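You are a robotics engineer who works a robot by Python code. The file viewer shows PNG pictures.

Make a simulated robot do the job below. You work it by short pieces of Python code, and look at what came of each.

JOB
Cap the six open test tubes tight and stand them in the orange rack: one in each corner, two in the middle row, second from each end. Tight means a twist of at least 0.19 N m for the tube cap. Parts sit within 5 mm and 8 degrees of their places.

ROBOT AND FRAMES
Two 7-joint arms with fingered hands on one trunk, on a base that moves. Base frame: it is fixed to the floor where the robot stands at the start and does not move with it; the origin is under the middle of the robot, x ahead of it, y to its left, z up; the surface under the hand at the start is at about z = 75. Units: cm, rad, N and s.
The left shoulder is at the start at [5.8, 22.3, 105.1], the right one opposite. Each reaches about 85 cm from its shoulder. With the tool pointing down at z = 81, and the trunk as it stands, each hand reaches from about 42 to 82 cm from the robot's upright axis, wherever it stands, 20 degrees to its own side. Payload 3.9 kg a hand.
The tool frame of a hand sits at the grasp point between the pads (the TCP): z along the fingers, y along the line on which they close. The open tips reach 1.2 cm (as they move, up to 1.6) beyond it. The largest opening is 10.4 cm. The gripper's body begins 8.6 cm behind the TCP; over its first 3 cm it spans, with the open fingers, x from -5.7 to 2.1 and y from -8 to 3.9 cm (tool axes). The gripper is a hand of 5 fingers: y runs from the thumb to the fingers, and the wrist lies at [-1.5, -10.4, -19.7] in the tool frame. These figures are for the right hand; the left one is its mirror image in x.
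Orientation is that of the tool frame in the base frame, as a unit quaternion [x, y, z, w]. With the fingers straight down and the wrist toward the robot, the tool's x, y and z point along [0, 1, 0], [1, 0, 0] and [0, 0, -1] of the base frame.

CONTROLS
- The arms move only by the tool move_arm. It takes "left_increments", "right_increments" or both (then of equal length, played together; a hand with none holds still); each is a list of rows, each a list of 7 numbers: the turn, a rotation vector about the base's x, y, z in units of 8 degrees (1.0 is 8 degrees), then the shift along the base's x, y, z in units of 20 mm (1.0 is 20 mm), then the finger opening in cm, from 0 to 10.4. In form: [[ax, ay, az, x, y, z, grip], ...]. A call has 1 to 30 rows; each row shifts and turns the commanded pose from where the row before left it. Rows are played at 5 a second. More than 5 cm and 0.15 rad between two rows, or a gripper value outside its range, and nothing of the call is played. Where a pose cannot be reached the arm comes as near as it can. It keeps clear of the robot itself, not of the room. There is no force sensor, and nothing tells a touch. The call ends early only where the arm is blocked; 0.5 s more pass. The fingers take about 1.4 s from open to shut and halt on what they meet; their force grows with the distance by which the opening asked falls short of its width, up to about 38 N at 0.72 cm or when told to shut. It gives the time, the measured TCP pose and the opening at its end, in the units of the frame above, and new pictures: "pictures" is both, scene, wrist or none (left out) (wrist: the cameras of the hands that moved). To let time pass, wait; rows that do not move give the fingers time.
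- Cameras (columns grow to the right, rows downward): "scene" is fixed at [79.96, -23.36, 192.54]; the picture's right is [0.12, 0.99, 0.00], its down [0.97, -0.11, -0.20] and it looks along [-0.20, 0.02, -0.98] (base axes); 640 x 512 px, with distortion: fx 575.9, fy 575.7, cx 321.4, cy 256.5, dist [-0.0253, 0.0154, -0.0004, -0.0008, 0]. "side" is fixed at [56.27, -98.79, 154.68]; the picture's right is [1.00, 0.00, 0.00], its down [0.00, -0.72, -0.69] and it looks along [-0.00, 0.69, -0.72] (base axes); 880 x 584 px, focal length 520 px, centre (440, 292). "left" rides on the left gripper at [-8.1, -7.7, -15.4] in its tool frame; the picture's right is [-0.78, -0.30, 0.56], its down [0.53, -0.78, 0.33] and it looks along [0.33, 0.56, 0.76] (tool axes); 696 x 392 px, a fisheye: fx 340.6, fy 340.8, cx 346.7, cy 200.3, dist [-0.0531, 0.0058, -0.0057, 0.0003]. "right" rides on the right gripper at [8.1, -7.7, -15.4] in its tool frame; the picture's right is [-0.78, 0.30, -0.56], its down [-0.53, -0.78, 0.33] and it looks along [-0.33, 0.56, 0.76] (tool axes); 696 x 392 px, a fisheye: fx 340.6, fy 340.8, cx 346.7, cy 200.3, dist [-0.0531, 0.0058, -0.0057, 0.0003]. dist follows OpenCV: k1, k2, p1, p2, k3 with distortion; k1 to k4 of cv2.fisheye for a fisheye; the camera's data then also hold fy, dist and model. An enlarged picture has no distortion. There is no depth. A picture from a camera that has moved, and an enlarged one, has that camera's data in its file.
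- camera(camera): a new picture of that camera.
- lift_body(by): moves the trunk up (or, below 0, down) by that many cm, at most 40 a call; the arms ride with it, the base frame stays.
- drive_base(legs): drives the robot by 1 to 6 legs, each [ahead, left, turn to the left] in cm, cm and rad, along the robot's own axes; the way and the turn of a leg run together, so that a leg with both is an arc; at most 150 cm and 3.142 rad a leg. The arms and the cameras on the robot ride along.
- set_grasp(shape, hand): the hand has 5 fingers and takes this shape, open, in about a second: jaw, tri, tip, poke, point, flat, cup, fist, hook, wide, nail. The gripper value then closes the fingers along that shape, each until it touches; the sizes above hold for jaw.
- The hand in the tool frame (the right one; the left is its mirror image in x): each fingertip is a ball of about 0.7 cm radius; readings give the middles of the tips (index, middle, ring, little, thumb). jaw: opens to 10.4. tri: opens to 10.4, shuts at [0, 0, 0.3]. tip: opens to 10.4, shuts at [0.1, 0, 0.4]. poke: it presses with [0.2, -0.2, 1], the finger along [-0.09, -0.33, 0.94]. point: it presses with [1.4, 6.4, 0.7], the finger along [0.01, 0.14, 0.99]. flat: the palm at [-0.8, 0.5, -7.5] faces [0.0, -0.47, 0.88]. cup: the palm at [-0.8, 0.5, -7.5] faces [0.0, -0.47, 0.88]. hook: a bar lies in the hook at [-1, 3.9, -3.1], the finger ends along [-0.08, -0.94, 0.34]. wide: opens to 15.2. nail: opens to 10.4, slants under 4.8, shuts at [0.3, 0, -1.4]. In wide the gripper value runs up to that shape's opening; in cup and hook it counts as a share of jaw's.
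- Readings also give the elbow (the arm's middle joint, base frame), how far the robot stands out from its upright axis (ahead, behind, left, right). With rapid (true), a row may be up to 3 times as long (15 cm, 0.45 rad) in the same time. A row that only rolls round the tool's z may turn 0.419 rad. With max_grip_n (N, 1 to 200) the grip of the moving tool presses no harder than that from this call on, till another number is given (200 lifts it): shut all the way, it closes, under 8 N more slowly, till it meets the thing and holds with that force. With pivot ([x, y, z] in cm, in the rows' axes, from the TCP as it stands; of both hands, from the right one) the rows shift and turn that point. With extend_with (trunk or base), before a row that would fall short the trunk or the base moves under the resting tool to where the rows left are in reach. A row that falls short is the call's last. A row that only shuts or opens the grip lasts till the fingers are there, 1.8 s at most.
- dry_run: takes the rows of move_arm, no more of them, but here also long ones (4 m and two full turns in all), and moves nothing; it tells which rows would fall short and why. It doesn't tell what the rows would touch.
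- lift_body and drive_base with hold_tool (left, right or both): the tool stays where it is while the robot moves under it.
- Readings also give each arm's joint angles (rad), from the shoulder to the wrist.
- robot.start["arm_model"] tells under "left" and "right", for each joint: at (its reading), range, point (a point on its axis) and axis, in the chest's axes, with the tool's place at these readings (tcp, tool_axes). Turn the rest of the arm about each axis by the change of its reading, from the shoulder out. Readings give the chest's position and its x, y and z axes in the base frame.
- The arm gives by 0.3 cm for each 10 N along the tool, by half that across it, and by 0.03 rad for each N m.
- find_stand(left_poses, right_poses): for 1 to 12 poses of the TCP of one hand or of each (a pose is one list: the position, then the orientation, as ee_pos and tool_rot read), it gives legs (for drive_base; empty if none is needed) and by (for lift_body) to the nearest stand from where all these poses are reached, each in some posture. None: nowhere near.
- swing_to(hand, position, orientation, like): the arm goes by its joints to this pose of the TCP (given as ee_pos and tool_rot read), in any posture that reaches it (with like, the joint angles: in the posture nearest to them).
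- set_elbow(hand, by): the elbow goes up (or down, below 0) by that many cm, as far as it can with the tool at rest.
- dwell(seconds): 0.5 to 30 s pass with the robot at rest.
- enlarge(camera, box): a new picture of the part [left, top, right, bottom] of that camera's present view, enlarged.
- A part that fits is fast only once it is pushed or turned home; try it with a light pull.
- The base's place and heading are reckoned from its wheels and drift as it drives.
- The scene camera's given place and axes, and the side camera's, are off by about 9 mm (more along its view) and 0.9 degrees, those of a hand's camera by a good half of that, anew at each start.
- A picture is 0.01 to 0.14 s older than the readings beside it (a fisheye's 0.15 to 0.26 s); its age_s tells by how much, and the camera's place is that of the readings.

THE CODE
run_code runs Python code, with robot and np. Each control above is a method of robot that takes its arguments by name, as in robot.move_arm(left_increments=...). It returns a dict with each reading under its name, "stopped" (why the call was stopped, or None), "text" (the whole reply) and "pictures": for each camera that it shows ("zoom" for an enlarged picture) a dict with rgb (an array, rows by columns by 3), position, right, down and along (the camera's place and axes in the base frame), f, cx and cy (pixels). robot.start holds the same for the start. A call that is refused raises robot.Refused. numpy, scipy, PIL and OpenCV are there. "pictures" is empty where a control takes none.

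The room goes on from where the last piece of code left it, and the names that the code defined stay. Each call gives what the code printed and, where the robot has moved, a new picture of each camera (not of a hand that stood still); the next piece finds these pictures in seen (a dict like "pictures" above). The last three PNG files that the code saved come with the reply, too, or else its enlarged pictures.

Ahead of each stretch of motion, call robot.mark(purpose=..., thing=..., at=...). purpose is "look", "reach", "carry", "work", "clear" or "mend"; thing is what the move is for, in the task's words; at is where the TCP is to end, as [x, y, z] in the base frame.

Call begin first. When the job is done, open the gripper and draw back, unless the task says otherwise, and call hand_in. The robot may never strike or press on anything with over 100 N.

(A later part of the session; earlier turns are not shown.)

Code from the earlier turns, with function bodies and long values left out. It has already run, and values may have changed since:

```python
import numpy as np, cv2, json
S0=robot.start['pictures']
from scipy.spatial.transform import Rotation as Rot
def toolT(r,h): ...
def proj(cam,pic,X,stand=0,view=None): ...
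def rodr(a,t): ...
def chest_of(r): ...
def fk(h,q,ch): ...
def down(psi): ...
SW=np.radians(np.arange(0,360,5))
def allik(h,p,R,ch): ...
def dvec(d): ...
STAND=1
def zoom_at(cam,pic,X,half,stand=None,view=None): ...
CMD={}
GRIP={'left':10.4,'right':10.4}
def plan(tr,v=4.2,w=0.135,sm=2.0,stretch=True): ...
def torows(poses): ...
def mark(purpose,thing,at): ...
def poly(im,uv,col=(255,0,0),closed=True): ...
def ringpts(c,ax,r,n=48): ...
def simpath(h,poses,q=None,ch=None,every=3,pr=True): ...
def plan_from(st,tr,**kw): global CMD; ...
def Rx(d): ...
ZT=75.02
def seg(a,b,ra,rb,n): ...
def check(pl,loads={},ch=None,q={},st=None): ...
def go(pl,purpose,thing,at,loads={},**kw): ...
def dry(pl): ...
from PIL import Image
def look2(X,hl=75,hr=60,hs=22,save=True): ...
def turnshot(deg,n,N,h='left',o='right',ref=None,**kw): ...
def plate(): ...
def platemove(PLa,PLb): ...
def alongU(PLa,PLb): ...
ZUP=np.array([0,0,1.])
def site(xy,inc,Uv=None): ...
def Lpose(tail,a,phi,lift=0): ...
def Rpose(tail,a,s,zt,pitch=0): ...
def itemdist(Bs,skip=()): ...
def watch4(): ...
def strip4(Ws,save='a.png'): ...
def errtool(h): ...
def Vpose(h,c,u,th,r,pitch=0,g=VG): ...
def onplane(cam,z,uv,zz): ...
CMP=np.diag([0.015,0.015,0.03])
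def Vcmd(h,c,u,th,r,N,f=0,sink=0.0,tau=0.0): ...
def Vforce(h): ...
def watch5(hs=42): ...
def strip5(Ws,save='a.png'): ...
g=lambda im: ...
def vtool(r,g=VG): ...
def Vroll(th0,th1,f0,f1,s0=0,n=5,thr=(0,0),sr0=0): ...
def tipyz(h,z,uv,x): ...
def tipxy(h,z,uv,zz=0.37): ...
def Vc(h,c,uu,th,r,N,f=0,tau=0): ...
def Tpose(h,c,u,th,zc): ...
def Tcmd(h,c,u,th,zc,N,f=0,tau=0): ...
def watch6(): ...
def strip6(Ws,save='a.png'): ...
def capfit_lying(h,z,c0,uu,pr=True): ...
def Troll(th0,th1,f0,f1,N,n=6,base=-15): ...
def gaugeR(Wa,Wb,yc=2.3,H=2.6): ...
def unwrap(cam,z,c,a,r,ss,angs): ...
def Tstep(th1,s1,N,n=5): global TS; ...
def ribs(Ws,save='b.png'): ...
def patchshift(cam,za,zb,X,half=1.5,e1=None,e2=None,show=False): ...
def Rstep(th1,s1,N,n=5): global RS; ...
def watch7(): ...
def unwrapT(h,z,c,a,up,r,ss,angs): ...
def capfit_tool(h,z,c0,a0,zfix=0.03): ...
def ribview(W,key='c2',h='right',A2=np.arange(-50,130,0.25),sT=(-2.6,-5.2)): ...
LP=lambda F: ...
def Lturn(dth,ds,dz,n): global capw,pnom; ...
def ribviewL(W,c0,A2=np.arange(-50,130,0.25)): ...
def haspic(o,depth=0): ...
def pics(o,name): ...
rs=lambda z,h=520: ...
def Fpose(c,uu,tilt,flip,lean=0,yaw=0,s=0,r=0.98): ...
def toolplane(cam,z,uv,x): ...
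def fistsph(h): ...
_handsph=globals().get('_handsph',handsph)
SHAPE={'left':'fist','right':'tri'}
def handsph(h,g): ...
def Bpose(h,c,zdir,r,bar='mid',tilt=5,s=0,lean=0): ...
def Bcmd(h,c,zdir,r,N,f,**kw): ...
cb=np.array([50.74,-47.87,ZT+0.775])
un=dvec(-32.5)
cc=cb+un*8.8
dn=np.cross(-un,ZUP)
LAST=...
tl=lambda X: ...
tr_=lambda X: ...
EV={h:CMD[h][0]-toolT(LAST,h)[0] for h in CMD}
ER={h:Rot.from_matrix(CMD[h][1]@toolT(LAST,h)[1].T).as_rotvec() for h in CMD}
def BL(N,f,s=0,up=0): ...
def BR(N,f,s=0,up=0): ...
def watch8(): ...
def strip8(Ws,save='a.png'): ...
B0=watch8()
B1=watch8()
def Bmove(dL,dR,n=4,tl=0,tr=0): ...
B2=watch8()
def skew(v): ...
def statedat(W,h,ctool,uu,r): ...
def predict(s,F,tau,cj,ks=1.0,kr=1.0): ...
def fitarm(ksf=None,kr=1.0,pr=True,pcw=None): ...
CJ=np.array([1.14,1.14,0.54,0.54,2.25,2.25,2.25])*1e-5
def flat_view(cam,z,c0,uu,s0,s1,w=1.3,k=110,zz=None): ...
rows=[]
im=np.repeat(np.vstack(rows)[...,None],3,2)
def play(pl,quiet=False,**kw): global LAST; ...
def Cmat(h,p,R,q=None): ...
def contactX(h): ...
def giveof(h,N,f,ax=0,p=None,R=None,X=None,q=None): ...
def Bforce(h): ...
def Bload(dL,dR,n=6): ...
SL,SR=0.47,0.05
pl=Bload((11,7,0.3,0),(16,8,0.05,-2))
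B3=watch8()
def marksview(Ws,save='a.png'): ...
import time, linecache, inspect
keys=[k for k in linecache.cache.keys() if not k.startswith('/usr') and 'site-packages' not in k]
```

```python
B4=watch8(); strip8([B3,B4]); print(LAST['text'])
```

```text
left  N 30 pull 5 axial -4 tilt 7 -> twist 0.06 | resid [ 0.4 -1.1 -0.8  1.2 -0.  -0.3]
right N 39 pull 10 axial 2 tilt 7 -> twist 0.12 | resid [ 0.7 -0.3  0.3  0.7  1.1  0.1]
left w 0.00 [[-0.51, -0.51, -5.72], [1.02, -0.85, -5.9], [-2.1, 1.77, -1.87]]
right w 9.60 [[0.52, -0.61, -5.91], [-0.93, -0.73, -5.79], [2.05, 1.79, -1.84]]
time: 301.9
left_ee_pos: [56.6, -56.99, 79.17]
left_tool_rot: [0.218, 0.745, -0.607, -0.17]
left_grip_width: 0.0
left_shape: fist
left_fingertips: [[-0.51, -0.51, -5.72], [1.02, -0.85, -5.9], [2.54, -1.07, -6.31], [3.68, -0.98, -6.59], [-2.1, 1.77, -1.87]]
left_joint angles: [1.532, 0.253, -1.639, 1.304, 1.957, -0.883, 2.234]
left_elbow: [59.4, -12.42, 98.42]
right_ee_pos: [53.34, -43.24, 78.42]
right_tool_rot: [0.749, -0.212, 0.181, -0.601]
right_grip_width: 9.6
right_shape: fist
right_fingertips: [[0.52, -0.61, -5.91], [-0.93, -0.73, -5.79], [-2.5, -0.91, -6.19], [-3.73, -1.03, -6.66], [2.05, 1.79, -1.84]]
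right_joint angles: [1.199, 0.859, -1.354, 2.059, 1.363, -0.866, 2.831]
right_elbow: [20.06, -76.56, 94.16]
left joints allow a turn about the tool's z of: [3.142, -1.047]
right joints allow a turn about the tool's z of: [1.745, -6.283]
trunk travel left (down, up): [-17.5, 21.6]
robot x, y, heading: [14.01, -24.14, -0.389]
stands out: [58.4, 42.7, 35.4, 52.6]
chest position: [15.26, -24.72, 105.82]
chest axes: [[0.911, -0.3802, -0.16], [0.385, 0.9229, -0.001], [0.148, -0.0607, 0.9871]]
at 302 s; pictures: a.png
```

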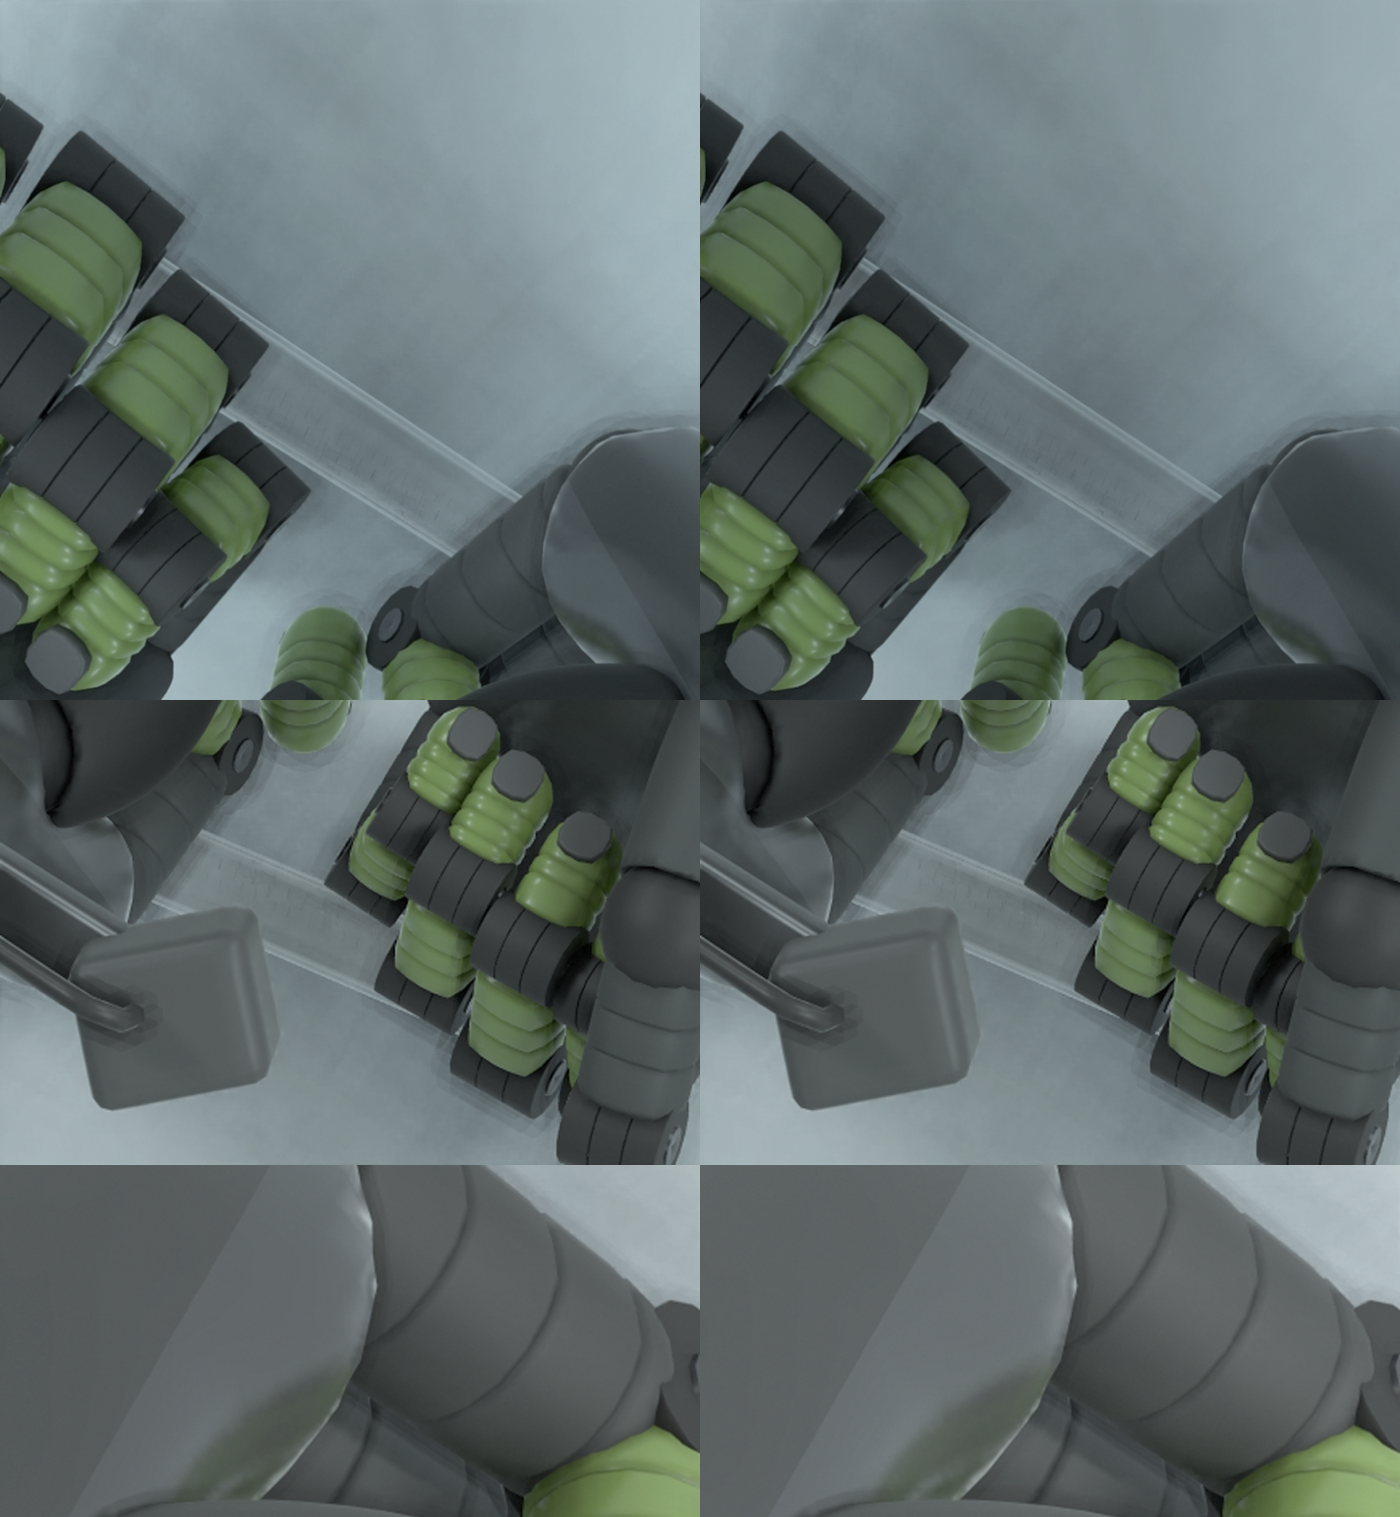

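```python
ims=[]
for cam,key in(('right','r'),('side','side')):
    z=B4[key]; im=g(z['rgb']).copy(); p_,R_=toolT(LAST,'left')
    for x,y0,z0 in((-0.75,2.6,-3.3),(0.95,3.2,-2.7),(2.7,2.7,-3.3),(4.5,1.6,-4.6)):
        for t in(0,0.5,1): poly(im,proj(cam,z,ringpts(p_+R_@np.array([x*(1-0.1*t),y0-2.8*t,z0-0.3*t]),R_[:,1] if t==0.5 else R_[:,0],0.8),STAND))
    u1=dvec(-27); c1=cb+dn*0.05
    for s in(-1,1): poly(im,proj(cam,z,np.array([c1+u1*t+np.cross(u1,ZUP)*0.775*s for t in(0,8)]),STAND),(255,255,0),False)
    ims.append(im[:584])
Image.fromarray(np.hstack(ims)).save('a.png')
ch=chest_of(LAST); print('SW',np.degrees(SW[[0,-1]]),len(SW))
def reachrep(h,p,R,ch=None,elz=88):
    o=allik(h,p,R,chest_of(LAST) if ch is None else ch)
    if o is None: return 'none'
    Q,mar,el=o; s=''
    for i in(0,1):
        for j in(0,1):
            m=np.where(el[:,2]>elz,mar[i,j],-9); k=m.argmax()
            if m[k]>-0.05: s+=' [%d%d m %.2f q %s el %s]'%(i,j,m[k],Q[i,j,k].round(2),el[k].round(0))
    return s
for t in(10,26):
    print(t,'L',reachrep('left',np.array([58.6,-51.8,75.5]),down(-117)@Rx(-t)))
    print(t,'R',reachrep('right',np.array([50.7,-47.9,75]),down(63)@Rx(-t)))
print('flat R cap',reachrep('right',np.array([58.6,-51.8,75.5])-dvec(63)*9,down(63)@Rx(-5)))
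print('flat L tail',reachrep('left',np.array([51.7,-48.4,75.0])+dvec(63)*9,down(-117)@Rx(-5)))
```

```text
SW [  0. 355.] 72
10 L  [00 m 0.67 q [ 1.5   0.27 -1.6   1.25  2.03 -0.83 -0.95] el [ 59. -11.  98.]] [01 m 0.67 q [ 1.5   0.27 -1.6   1.25 -1.11  0.83  2.19] el [ 59. -11.  98.]]
10 R  [00 m 0.63 q [ 0.94  0.77 -0.94  1.88  1.55 -1.07 -0.69] el [ 19. -74.  89.]] [01 m 0.63 q [ 1.52  0.87 -1.71  1.88 -1.24  0.64  2.36] el [ 21. -77. 100.]] [10 m 0.03 q [-1.12  2.46  0.74  1.88  2.82 -0.31 -1.47] el [ 26. -75. 111.]] [11 m 0.05 q [-1.07  2.52  0.65  1.88 -0.05  0.3   1.43] el [ 27. -74. 113.]]
26 L  [00 m 0.72 q [ 1.23  0.32 -1.26  1.23  2.05 -0.89 -1.19] el [57. -8. 90.]] [01 m 0.75 q [ 1.43  0.35 -1.61  1.23 -0.68  0.73  1.77] el [59. -9. 96.]]
26 R  [00 m 0.69 q [ 0.86  0.87 -0.97  1.82  1.94 -0.83 -1.07] el [ 15. -75.  89.]] [01 m 0.69 q [ 0.86  0.87 -0.97  1.82 -1.2   0.83  2.07] el [ 15. -75.  89.]] [10 m 0.03 q [-1.12  2.49  0.53  1.82 -2.41 -0.55 -2.55] el [ 27. -74. 111.]] [11 m 0.03 q [-1.12  2.49  0.53  1.82  0.73  0.55  0.6 ] el [ 27. -74. 111.]]
flat R cap  [00 m 0.93 q [ 1.31  0.86 -1.29  1.52  1.92 -1.07 -1.04] el [ 21. -77.  96.]] [01 m 0.96 q [ 1.48  0.88 -1.55  1.52 -1.07  0.96  2.04] el [ 21. -77. 100.]] [10 m 0.02 q [-1.13  2.43  0.74  1.52  2.82 -0.68 -1.56] el [ 25. -75. 111.]] [11 m 0.07 q [-1.08  2.47  0.65  1.52 -0.18  0.66  1.49] el [ 26. -74. 112.]]
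flat L tail  [00 m 0.81 q [ 1.12  0.53 -1.1   1.7   1.52 -1.17 -0.7 ] el [56. -1. 89.]] [01 m 0.66 q [ 1.71  0.56 -1.9   1.7  -1.08  0.64  2.3 ] el [ 60.  -2. 104.]]
at 302 s; pictures: a.png
```

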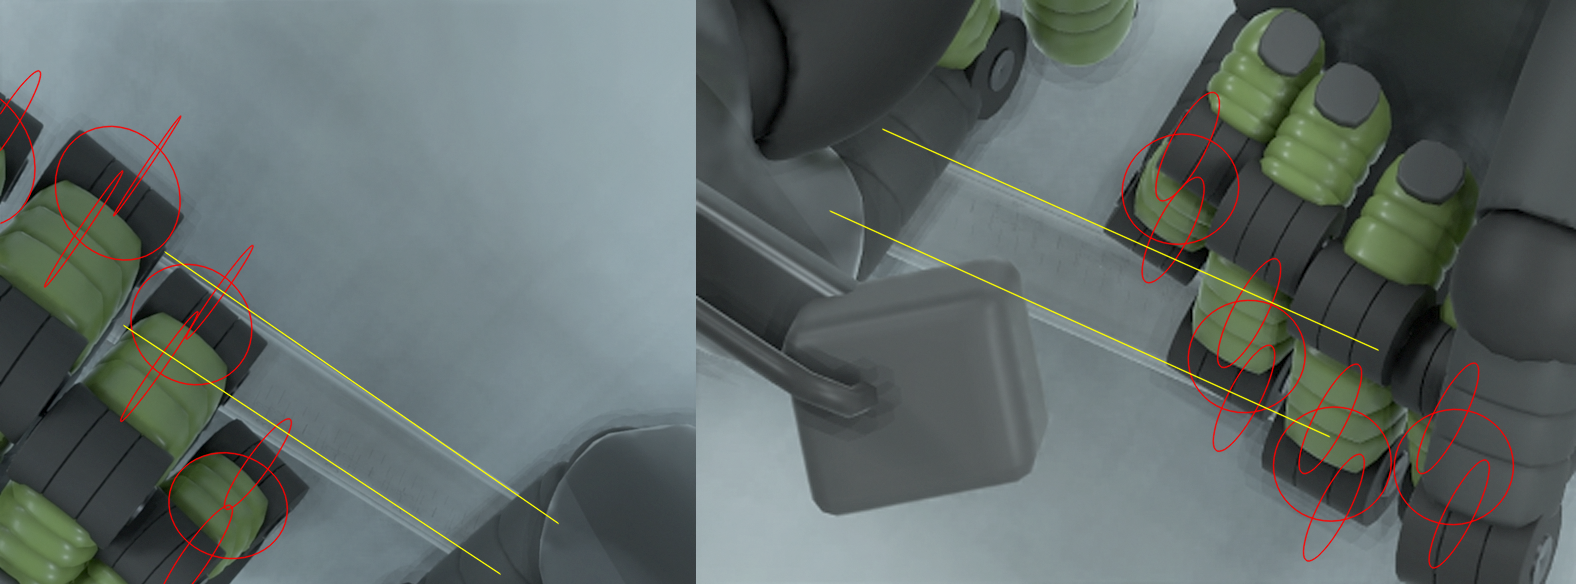

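```python
un=dvec(-27.0); dn=np.cross(-un,ZUP); cb=cb+np.array([0.54,0.84,0])*0.05; cb[2]=ZT+0.775; cc=cb+un*8.8; cc[2]=ZT+0.98; SL=0; SR=0; print(cb,cc)
PH=np.array([-0.95,1.75,-2.05])   # back of the middle finger's middle link (right hand)
def Hpose(h,c,fd,r,t=20,s=0,lean=0,slant=6):
    """palm down, fingers along fd; back of the middle link touches the cylinder with slope t (low side toward the wrist)"""
    psi=np.degrees(np.arctan2(fd[1],fd[0])); sg=1 if h=='right' else -1
    R=down(psi)@Rx(-t-slant)@rodr(np.array([0,1.,0]),np.radians(lean*sg)); n=ZUP*np.cos(np.radians(t))-fd*np.sin(np.radians(t)); X=c+n*r
    return X-R@(PH*[sg,1,1]+[0,s,0]),R,X
pL,RL,XL=Hpose('left',cc,-dn,0.98); pR,RR,XR=Hpose('right',cb+un*0.6,dn,0.775)
rel=Bload((0,-5,0,0),(0,-9,0,0),n=2)
st={h:rel[h][-1][:2] for h in rel}
def halfturn(R1,R2,h,sgn,t):
    rv=Rot.from_matrix(R2@R1.T).as_rotvec(); a=np.linalg.norm(rv); k=rv/a
    if (k@R1[:,2])*sgn<0: a=a-2*np.pi
    return rodr(k,a*t)@R1
for sL,sR in((1,-1),(-1,1),(-1,-1),(1,1)):
    tr={}
    for h,p2,R2,sg,fd in(('left',pL,RL,sL,-dn),('right',pR,RR,sR,dn)):
        pa,Ra=toolT(LAST,h); pa=pa+EV[h]; e=p2+ZUP*4.5-fd*2.5
        tr[h]=[(pa+ZUP*0.2,Ra,0,3),(pa+ZUP*2.5-fd*0.5,Ra,0,2)]+[((pa+ZUP*4)*(1-t)+e*t+ZUP*2.0*np.sin(np.pi*t)-fd*1.5*np.sin(np.pi*t),halfturn(Ra,R2,h,sg,t),0) for t in(0.25,0.5,0.75,1)]
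    pl=plan_from(st,tr,sm=1.5); print(sL,sR,len(pl['left'])); Bs=check(pl)
```

```text
[ 50.77 -47.83  75.8 ] [ 58.61 -51.82  76.  ]
1 -1 32
left: arm-table 8.2 hand-table -1.0 rack 4.1(row 31) joint margin 0.64(j2) maxdq 0.15 ikerr 0.000 end q [ 1.19  0.41 -1.11  1.37  1.95 -0.99 -1.08] elbow [56. -5. 90.]
right: arm-table 10.9 hand-table -1.9 rack 43.7(row 3) joint margin 0.19(j7) maxdq 0.19 ikerr 0.000 end q [ 0.92  0.99 -0.97  1.88  2.06 -0.86 -1.09] elbow [ 13. -77.  92.]
left-right clearance [1.9 1.8 1.7 1.5 1.4 1.4 1.6 1.9 2.  2.3 2.7 3.  3.6 4.3 4.9 4.7 4.5 4.4 4.4 4.3 4.3 4.2 4.1 4.1 4.2 4.2 4.  3.9 3.9 4.1 4.4 4.5]
-1 1 32
left: arm-table -8.9 hand-table -1.0 rack 0.9(row 25) joint margin 0.07(j7) maxdq 0.37 ikerr 1.173 end q [ 0.23  0.2  -1.02  1.95  2.63  0.49  2.93] elbow [32. -2. 73.]
right: arm-table -8.7 hand-table -1.9 rack 43.7(row 3) joint margin -0.38(j7) maxdq 0.83 ikerr 0.993 end q [ 1.1  -0.32  1.54  0.85 -0.36 -1.82  3.38] elbow [ 37. -49.  87.]
left-right clearance [1.9 1.8 1.7 1.5 1.4 1.4 1.3 0.9 0.6 0.6 0.8 1.3 1.9 2.3 2.9 3.5 4.2 4.8 4.7 4.6 4.6 4.7 4.5 4.4 4.3 4.3 4.4 4.5 4.6 4.5 4.5 4.5]
-1 -1 32
left: arm-table -8.9 hand-table -1.0 rack 0.9(row 25) joint margin 0.07(j7) maxdq 0.37 ikerr 1.173 end q [ 0.23  0.2  -1.02  1.95  2.63  0.49  2.93] elbow [32. -2. 73.]
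right: arm-table 10.9 hand-table -1.9 rack 43.7(row 3) joint margin 0.19(j7) maxdq 0.19 ikerr 0.000 end q [ 0.92  0.99 -0.97  1.88  2.06 -0.86 -1.09] elbow [ 13. -77.  92.]
left-right clearance [ 1.9  1.8  1.7  1.5  1.4  1.4  1.2  0.6  0.1 -0.1 -0.2 -0.  -0.1 -0.1 -0.1 -0.   0.2  0.3  0.7  1.   1.4  1.6  2.   2.2  2.5  2.9  3.4  3.6  3.9  4.1  4.4  4.5]
1 1 31
left: arm-table 8.2 hand-table -1.0 rack 4.1(row 30) joint margin 0.64(j2) maxdq 0.16 ikerr 0.000 end q [ 1.19  0.41 -1.11  1.37  1.95 -0.99 -1.08] elbow [56. -5. 90.]
right: arm-table -1.5 hand-table -1.9 rack 43.7(row 3) joint margin 0.05(j7) maxdq 0.79 ikerr 1.829 end q [ 0.59  0.56 -0.38  0.89  1.5  -1.53  2.95] elbow [ 16. -67.  80.]
left-right clearance [1.9 1.8 1.7 1.5 1.4 1.4 1.7 2.2 2.8 3.6 4.6 5.7 6.9 7.7 7.9 8.2 8.5 8.9 8.5 8.1 7.7 7.4 7.1 6.8 6.4 5.8 5.1 4.8 4.6 4.5 4.5]
at 302 s; pictures: none, as the robot has not moved
```

```python
tr={}
for h,p2,R2,sg,fd in(('left',pL,RL,1,-dn),('right',pR,RR,-1,dn)):
    pa,Ra=toolT(LAST,h); pa=pa+EV[h]; e=p2+ZUP*4.0-fd*2.5
    tr[h]=[(pa+ZUP*0.2,Ra,0,3),(pa+ZUP*2.5-fd*0.2,Ra,0,2)]+[((pa+ZUP*4)*(1-t)+e*t+ZUP*1.5*np.sin(np.pi*t)-fd*1.5*np.sin(np.pi*t),halfturn(Ra,R2,h,sg,t),0) for t in(0.25,0.5,0.75,1)]
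pl=plan_from(st,tr,sm=1.5); pl={h:rel[h]+pl[h][1:] for h in pl}; Bs=check(pl); itemdist(Bs)
for h in Bs: print(h,np.round([(b[:,2]-b[:,3]-ZT).min() for b,a in Bs[h]],1))
print(dry(pl)['text'][:400])
```

```text
left: arm-table 7.9 hand-table -1.0 rack 3.9(row 33) joint margin 0.64(j2) maxdq 0.15 ikerr 0.000 end q [ 1.18  0.41 -1.11  1.36  1.95 -0.99 -1.1 ] elbow [56. -5. 90.]
right: arm-table 10.9 hand-table -1.9 rack 43.7(row 6) joint margin 0.18(j7) maxdq 0.19 ikerr 0.000 end q [ 0.91  0.98 -0.98  1.87  2.06 -0.85 -1.11] elbow [ 13. -76.  92.]
left-right clearance [1.9 1.9 1.9 1.8 1.7 1.5 1.4 1.4 1.5 1.9 2.  2.3 2.6 3.  3.6 4.3 4.9 4.7 4.5 4.4 4.4 4.3 4.3 4.2 4.1 4.1 4.2 4.2 4.  3.9 3.9 4.1 4.4 4.5]
left to loose parts 6.1 (row 0)
right to loose parts 10.8 (row 2)
left [-1.  -1.  -1.  -0.7 -0.2  0.5  1.2  2.3  3.2  3.5  3.7  4.   4.2  4.5  4.7  4.7  4.8  4.8  4.8  5.   5.1  5.3  5.4  5.6  5.8  6.1  6.3  6.3  6.2  6.   5.4  4.8  4.3
  4.1]
right [-1.9 -1.9 -1.9 -1.6 -0.9 -0.2  0.6  1.7  2.5  2.8  3.   3.3  3.4  3.7  3.9  3.9  3.8  3.8  3.9  4.   4.2  4.4  4.5  4.8  5.   5.3  5.5  5.6  5.6  5.5  5.   4.4  3.9
  3.7]
rows 33 | every row is in reach
every row is in reach
left fingertips at the last pose, as now bent (base frame): [[60.1, -45.2, 83.0], [61.5, -45.6, 83.0], [63.0, -45.9, 83.3], [64.2, -46.3, 83.6], [57.0, -47.9, 80.5]]
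right fingertips at the last pose, as now bent (base frame): [[47.0, -53.4, 82.8], [48.3, -54.1, 82.6], [49.6, -55.1, 82.9], [50.5, -56.0, 83.3], [47.5, -49.3, 80.2]]
at 302 s; pictures: scene, side
```

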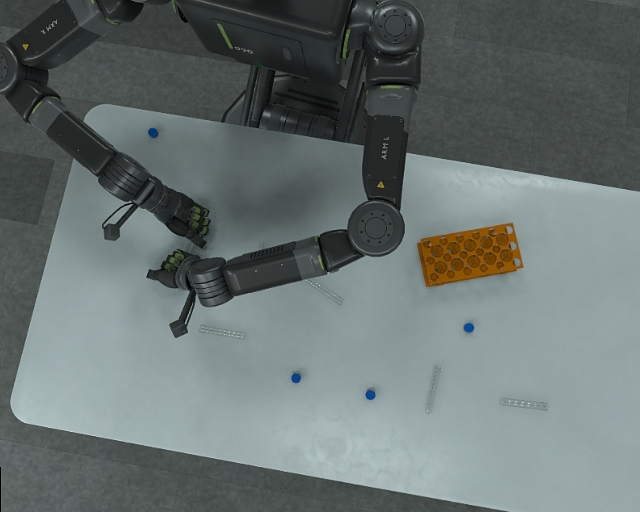

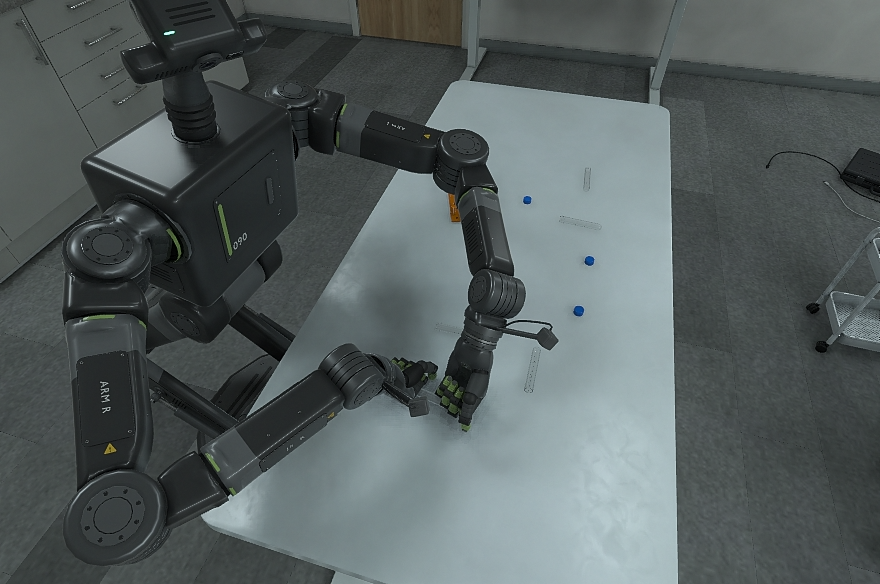

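```python
mark('work','tube cap',pl['left'][-1][0]); play(pl)
for h in('left','right'):
    LAST=robot.set_grasp(shape='hook',hand=h); GRIP[h]=10.4
print(LAST['text'])
Z=look2((cc+cb)/2+ZUP*2,hl=110,hr=110,hs=30)
```

```text
left t=306.3 pos [ 57.85 -52.92  82.51] err [-0.36  0.19 -0.33] rot err [ 0.01 -0.    0.  ] grip 0.00
right t=306.3 pos [ 51.61 -47.01  82.15] err [ 0.21 -0.12 -0.06] rot err [-0. -0.  0.] grip 0.01
left t=310.9 pos [ 59.19 -48.04  78.1 ] err [-0.16  0.22 -0.21] rot err [ 0.  0. -0.] grip 0.00
right t=310.9 pos [ 48.92 -50.82  77.71] err [ 0.03 -0.09 -0.2 ] rot err [ 0.  0. -0.] grip 0.01
time: 314.1
left_ee_pos: [59.14, -48.17, 78.02]
left_tool_rot: [0.947, -0.228, -0.055, 0.221]
left_grip_width: 3.99
left_shape: hook
left_fingertips: [[-0.8, 3.24, -1.55], [1.0, 3.69, -1.03], [2.77, 3.07, -1.51], [4.51, 2.09, -2.96], [-4.88, 4.75, -4.01]]
left_joint angles: [1.159, 0.442, -1.096, 1.424, 1.941, -0.974, -1.075]
left_elbow: [56.69, -4.71, 89.04]
right_ee_pos: [48.92, -50.85, 77.69]
right_tool_rot: [0.231, 0.946, 0.22, 0.052]
right_grip_width: 4.01
right_shape: hook
right_fingertips: [[0.84, 3.68, -1.39], [-1.04, 4.03, -0.91], [-2.79, 3.15, -1.49], [-4.78, 2.45, -2.82], [4.94, 4.86, -4.08]]
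right_joint angles: [0.918, 1.004, -0.993, 1.915, 2.046, -0.82, -1.08]
right_elbow: [13.18, -77.25, 91.92]
trunk travel left (down, up): [-17.5, 21.6]
robot x, y, heading: [14.01, -24.14, -0.391]
stands out: [59.0, 42.4, 42.5, 56.9]
chest position: [15.91, -25.45, 105.62]
chest axes: [[0.9097, -0.3795, -0.1686], [0.3851, 0.9229, 0.0009], [0.1553, -0.0658, 0.9857]]
at 314 s; pictures: scene, right, left, side, a.png, b.png
```

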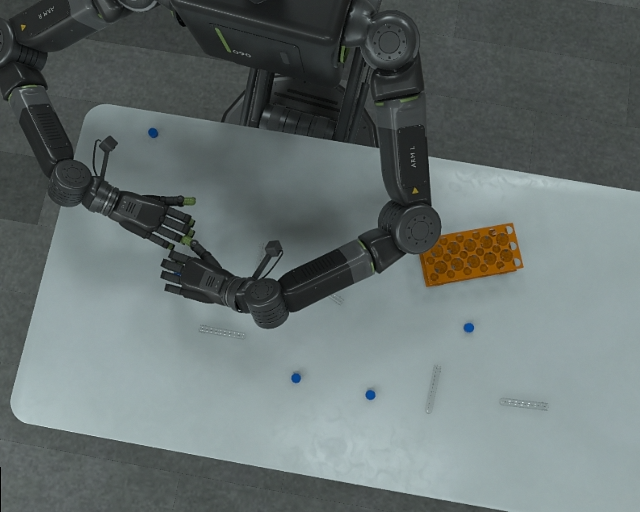

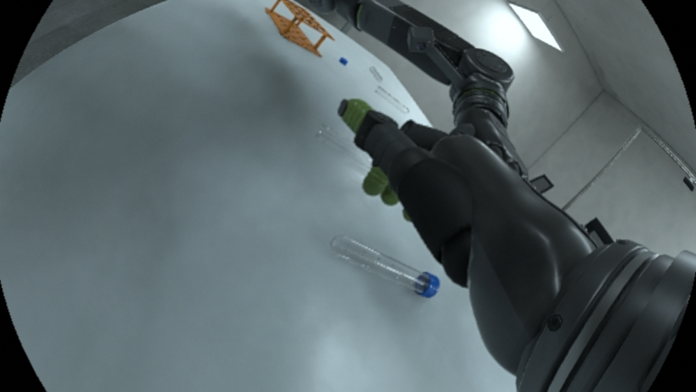

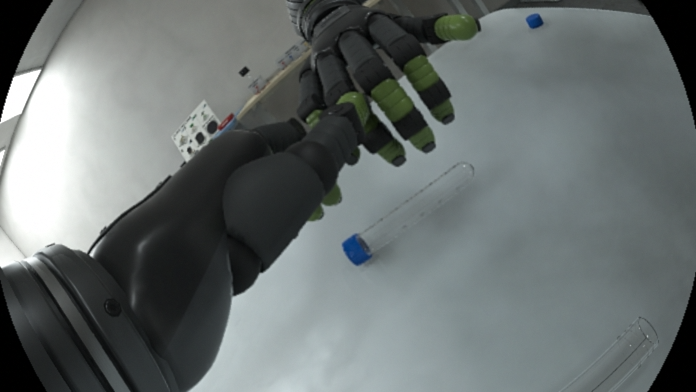

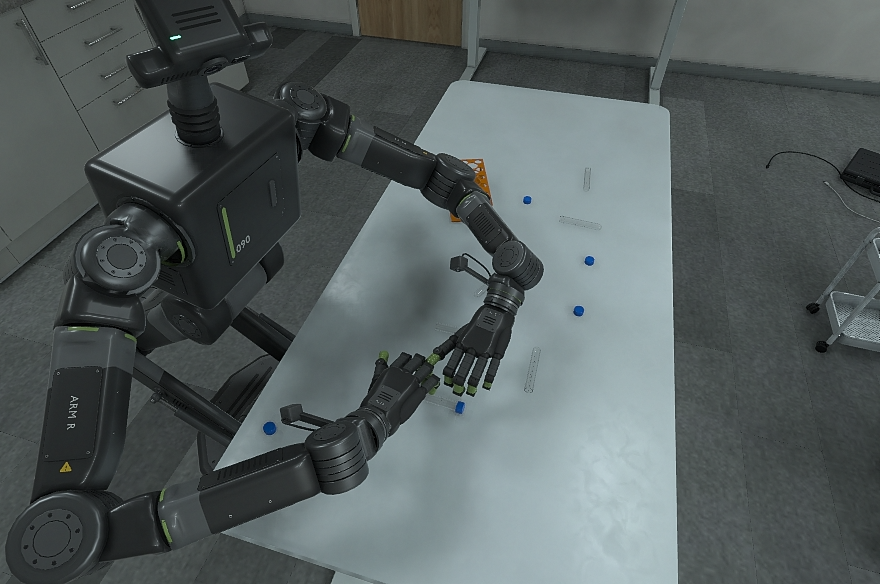

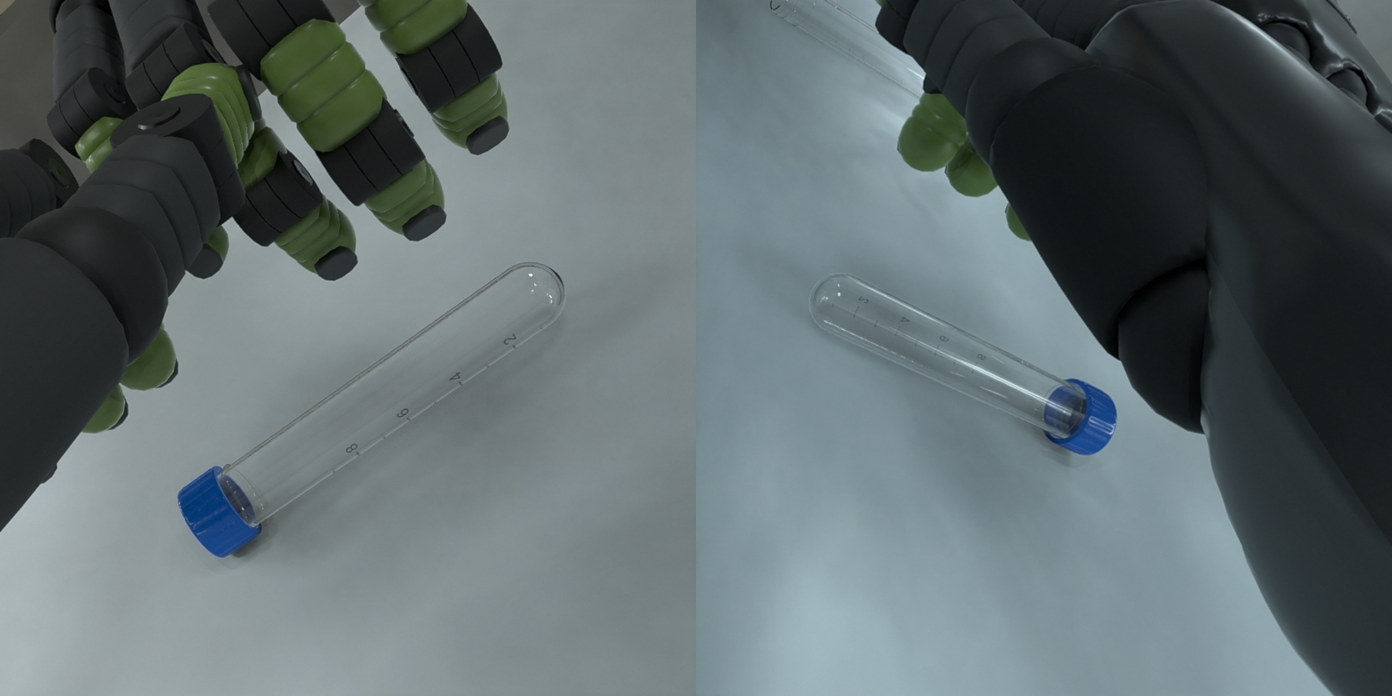

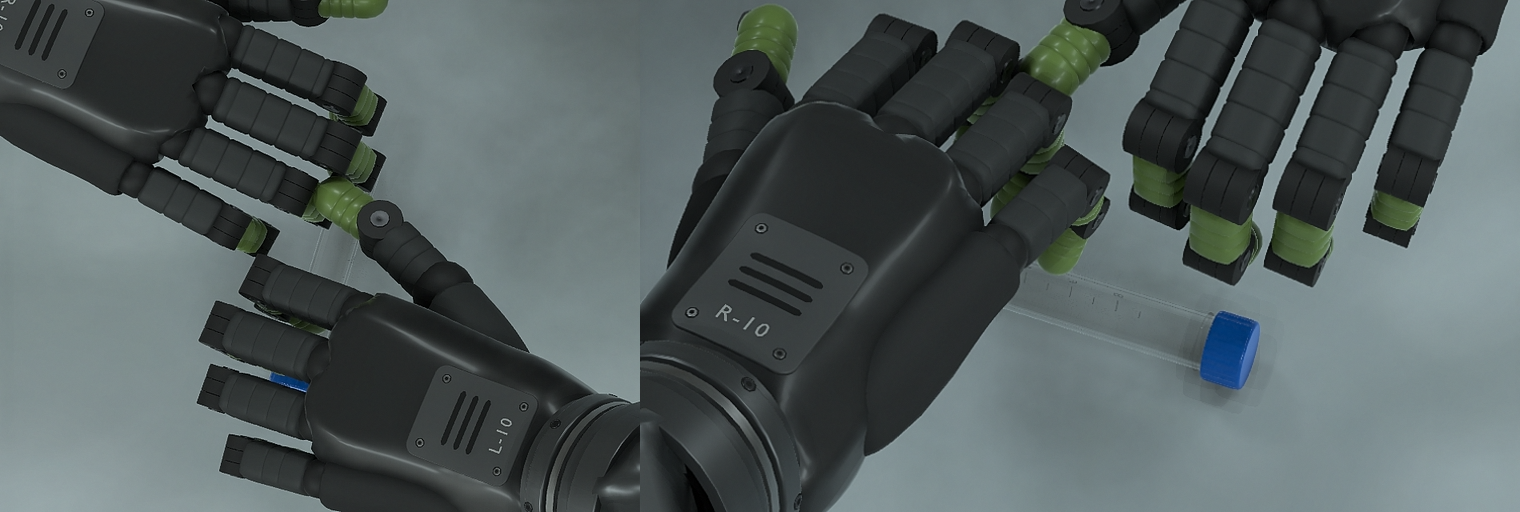

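```python
H0={'rd':LAST,'Z':Z}
bl=onplane('left',Z['left'],(532,295),ZT+0.775); br=onplane('right',Z['right'],(841-696,305),ZT+0.775); print(bl,br)
c1,a1,im1=capfit_lying('left',Z['left'],onplane('left',Z['left'],(220,511),ZT+0.98),un)
c2,a2,im2=capfit_lying('right',Z['right'],onplane('right',Z['right'],(1081-696,416),ZT+0.98),un)
for c_,b_ in((c1,bl),(c2,br)): print(c_,np.degrees(np.arctan2(*(c_-b_)[[1,0]])),np.linalg.norm(c_-b_))
H0['capL']=zoom_at('left',robot.camera(camera='left')['pictures']['left'],c1,28); H0['capR']=zoom_at('right',robot.camera(camera='right')['pictures']['right'],c2,22); H0['capS']=zoom_at('side',S0['side'],c1,10)
H0['tubeL']=zoom_at('left',robot.camera(camera='left')['pictures']['left'],(c1+bl)/2,72); H0['tubeR']=zoom_at('right',robot.camera(camera='right')['pictures']['right'],(c2+br)/2,60)
Image.fromarray(np.hstack([g(H0[k]['rgb'])[56:640,56:640] if k!='capS' else g(H0[k]['rgb'])[:,148:732] for k in('capL','capR','capS')])).save('a.png')
```

```text
[ 50.59 -48.44  75.8 ] [ 50.9  -48.65  75.8 ]
left cap [ 58.76 -51.55  75.99] dir -21.7 cost 4.2
right cap [ 59.26 -51.58  75.99] dir -26.1 cost 6.3
[ 58.76 -51.55  75.99] -20.849745757377146 8.743488482060036
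[ 59.26 -51.58  75.99] -19.277127122570686 8.863306313425163
at 314 s; pictures: a.png
```

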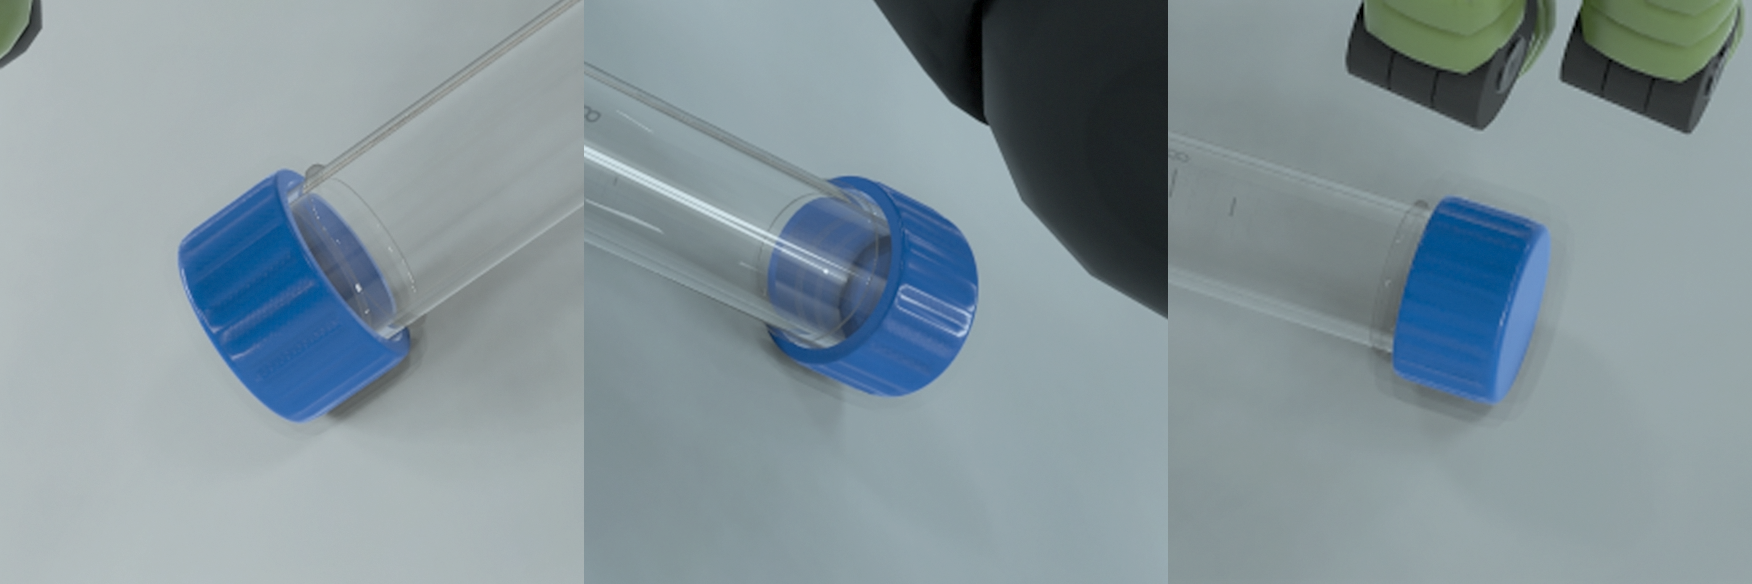

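```python
cb=(bl+br)/2; cc=(c1+c2)/2; un=(cc-cb)*[1,1,0]; un/=np.linalg.norm(un); dn=np.cross(-un,ZUP); print(un,dn)
def flatsph(h):
    S=[]
    for xm,xt,mcp,tip in((1.3,1.5,(2.6,-8.1),(9.8,-2.5)),(-0.95,-0.95,(3.2,-7.6),(10.6,-1.9)),(-3.0,-3.2,(2.7,-8.0),(9.8,-2.5)),(-4.9,-5.4,(1.7,-8.6),(7.8,-4.0))):
        S+=seg((xm,*mcp),(xt,*tip),0.92,0.7,8)
    S+=seg((4.3,4.8,-4.0),(4.0,0,-7),.75,1.2,5)+seg((4,0,-7),(0,-4.5,-9.5),1.4,2.0,4)
    S+=seg((0.1,1.8,-9.2),(0,-6,-15),2.0,2.3,5)+seg((-3.8,1.0,-9.8),(-3,-6,-15),2.0,2.3,5)+seg((-1.5,-6,-14),(-1.5,-10.4,-19.7),3.8,5.6,3)
    S+=[np.array((8.6,-8.6,-16.6,2.8))]+seg((8,-9,-17),(1,-7,-15),1.4,1.4,4)
    S=np.array(S,float)
    if h=='left': S[:,0]*=-1
    return S
def handsph(h,g): return fistsph(h) if SHAPE[h]=='fist' else flatsph(h) if SHAPE[h]=='flat' else _handsph(h,g)
def Fpose(h,c,fd,r,q,t=20,slope0=37.5,lean=0):
    psi=np.degrees(np.arctan2(fd[1],fd[0])); sg=1 if h=='right' else -1; ax=np.array([0,np.cos(np.radians(slope0)),np.sin(np.radians(slope0))])
    R=down(psi)@Rx(t-slope0)@rodr(ax,np.radians(lean*sg)); X=c+(ZUP*np.cos(np.radians(t))+fd*np.sin(np.radians(t)))*r
    return X-R@(np.array(q)*[sg,1,1]),R,X
pR,RR,XR=Fpose('right',cc,dn,0.98,(1.4,8.6,-2.5)); pL,RL,XL=Fpose('left',cb+un*2.6,-dn,0.775,(-0.95,8.6,-2.5)); print(pR,pL)
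pl=plan({'left':[(CMD['left'][0]+dn*3.5,None,None),(pL+ZUP*2.5+dn*1.0,RL,None)],'right':[(CMD['right'][0]-dn*3.5,None,None),(pR+ZUP*2.5-dn*1.0,RR,None)]},sm=2)
Bs=check(pl); itemdist(Bs); SHAPE={'left':'flat','right':'flat'}
Bs=check(plan_from({h:pl[h][-1][:2] for h in pl},{'left':[(pL,RL,None)],'right':[(pR,RR,None)]}),q={h:simpath(h,pl[h],pr=False)[-1][0] for h in pl}); itemdist(Bs)
```

```text
[ 0.94 -0.34  0.  ] [ 0.34  0.94 -0.  ]
[ 57.89 -58.73  71.95] [ 54.76 -42.36  71.55]
left: arm-table 7.6 hand-table -0.0 rack 2.8(row 3) joint margin 0.72(j4) maxdq 0.13 ikerr 0.000 end q [ 1.11  0.67 -1.23  1.79  1.66 -0.8  -0.73] elbow [56.  3. 90.]
right: arm-table 9.6 hand-table 0.4 rack 47.9(row 0) joint margin 0.60(j4) maxdq 0.19 ikerr 0.000 end q [ 1.15  0.72 -1.03  1.28  2.04 -1.24 -1.35] elbow [ 23. -75.  92.]
left-right clearance [ 4.5  5.8  7.8  8.8  9.7 11.5 12.2]
left to loose parts 1.6 (row 6)
right to loose parts 12.3 (row 0)
left: arm-table 6.7 hand-table 0.8 rack 2.1(row 3) joint margin 0.72(j4) maxdq 0.02 ikerr 0.000 end q [ 1.08  0.63 -1.25  1.74  1.64 -0.77 -0.76] elbow [55.  2. 89.]
right: arm-table 8.1 hand-table 1.2 rack 48.2(row 3) joint margin 0.76(j6) maxdq 0.02 ikerr 0.000 end q [ 1.11  0.69 -1.04  1.25  2.03 -1.21 -1.38] elbow [ 24. -74.  90.]
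left-right clearance [0.9 0.5 0.3 0.4]
left to loose parts 0.9 (row 3)
right to loose parts 6.5 (row 3)
at 314 s; pictures: none, as the robot has not moved
```

```python
SHAPE={'left':'fist','right':'fist'}
pl=plan({'left':[(CMD['left'][0]+dn*3.5,None,None),(pL+ZUP*5.0+dn*1.2,RL,None)],'right':[(CMD['right'][0]-dn*3.5,None,None),(pR+ZUP*5.0-dn*1.2,RR,None)]},sm=2)
mark('work','tube cap',pl['right'][-1][0])
pl1={h:pl[h][:3] for h in pl}
LAST=robot.set_elbow(hand='left',by=7); print(LAST['left_elbow'],LAST['stopped'])
Bs=check(pl); go(pl,'work','tube cap',pl['right'][-1][0])
for h in('left','right'):
    LAST=robot.set_grasp(shape='flat',hand=h); GRIP[h]=10.4; SHAPE[h]='flat'
print(LAST['text'])
Z=look2((cc+cb)/2+ZUP*2,hl=110,hr=110,hs=30)
```

```text
[59.81, -3.99, 96.25] None
left: arm-table 11.9 hand-table 2.5 rack 10.0(row 1) joint margin 0.49(j5) maxdq 0.14 ikerr 0.000 end q [ 1.62  0.7  -1.83  1.83  2.11 -0.46 -0.88] elbow [ 60.   2. 101.]
right: arm-table 10.2 hand-table 2.9 rack 47.9(row 0) joint margin 0.60(j4) maxdq 0.19 ikerr 0.000 end q [ 1.18  0.74 -1.02  1.31  2.05 -1.26 -1.3 ] elbow [ 23. -75.  92.]
left-right clearance [ 4.5  5.8  7.7  8.8  9.9 11.8 12.6]
rows 6 | every row is in reach
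left t=317.3 pos [ 54.93 -41.04  76.32] err [-0.24  0.2  -0.23] rot err [-0.01  0.    0.  ] grip 3.99
right t=317.3 pos [ 57.45 -59.85  76.85] err [-0.02  0.01 -0.1 ] rot err [ 0. -0. -0.] grip 3.99
time: 319.1
left_ee_pos: [54.93, -41.05, 76.32]
left_tool_rot: [0.973, -0.173, -0.026, 0.153]
left_grip_width: 9.61
left_shape: flat
left_fingertips: [[-1.19, 9.65, -2.3], [1.08, 10.58, -1.95], [3.33, 9.89, -2.51], [5.43, 7.31, -3.36], [-4.11, 5.67, -4.74]]
left_joint angles: [1.602, 0.716, -1.815, 1.841, 2.087, -0.452, -0.876]
left_elbow: [59.39, 2.39, 101.18]
right_ee_pos: [57.44, -59.85, 76.85]
right_tool_rot: [0.173, 0.973, 0.152, 0.028]
right_grip_width: 9.59
right_shape: flat
right_fingertips: [[1.1, 9.4, -2.17], [-1.13, 10.15, -1.48], [-3.17, 9.21, -1.86], [-5.41, 7.22, -3.18], [4.15, 5.58, -4.59]]
right_joint angles: [1.175, 0.745, -1.018, 1.316, 2.049, -1.26, -1.302]
right_elbow: [22.67, -75.25, 92.49]
trunk travel left (down, up): [-17.5, 21.6]
robot x, y, heading: [14.01, -24.14, -0.389]
stands out: [60.6, 42.3, 49.4, 51.0]
chest position: [15.97, -25.36, 105.67]
chest axes: [[0.9096, -0.3795, -0.169], [0.3851, 0.9229, 0.0004], [0.1558, -0.0655, 0.9856]]
at 319 s; pictures: scene, right, left, side, a.png, b.png
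```

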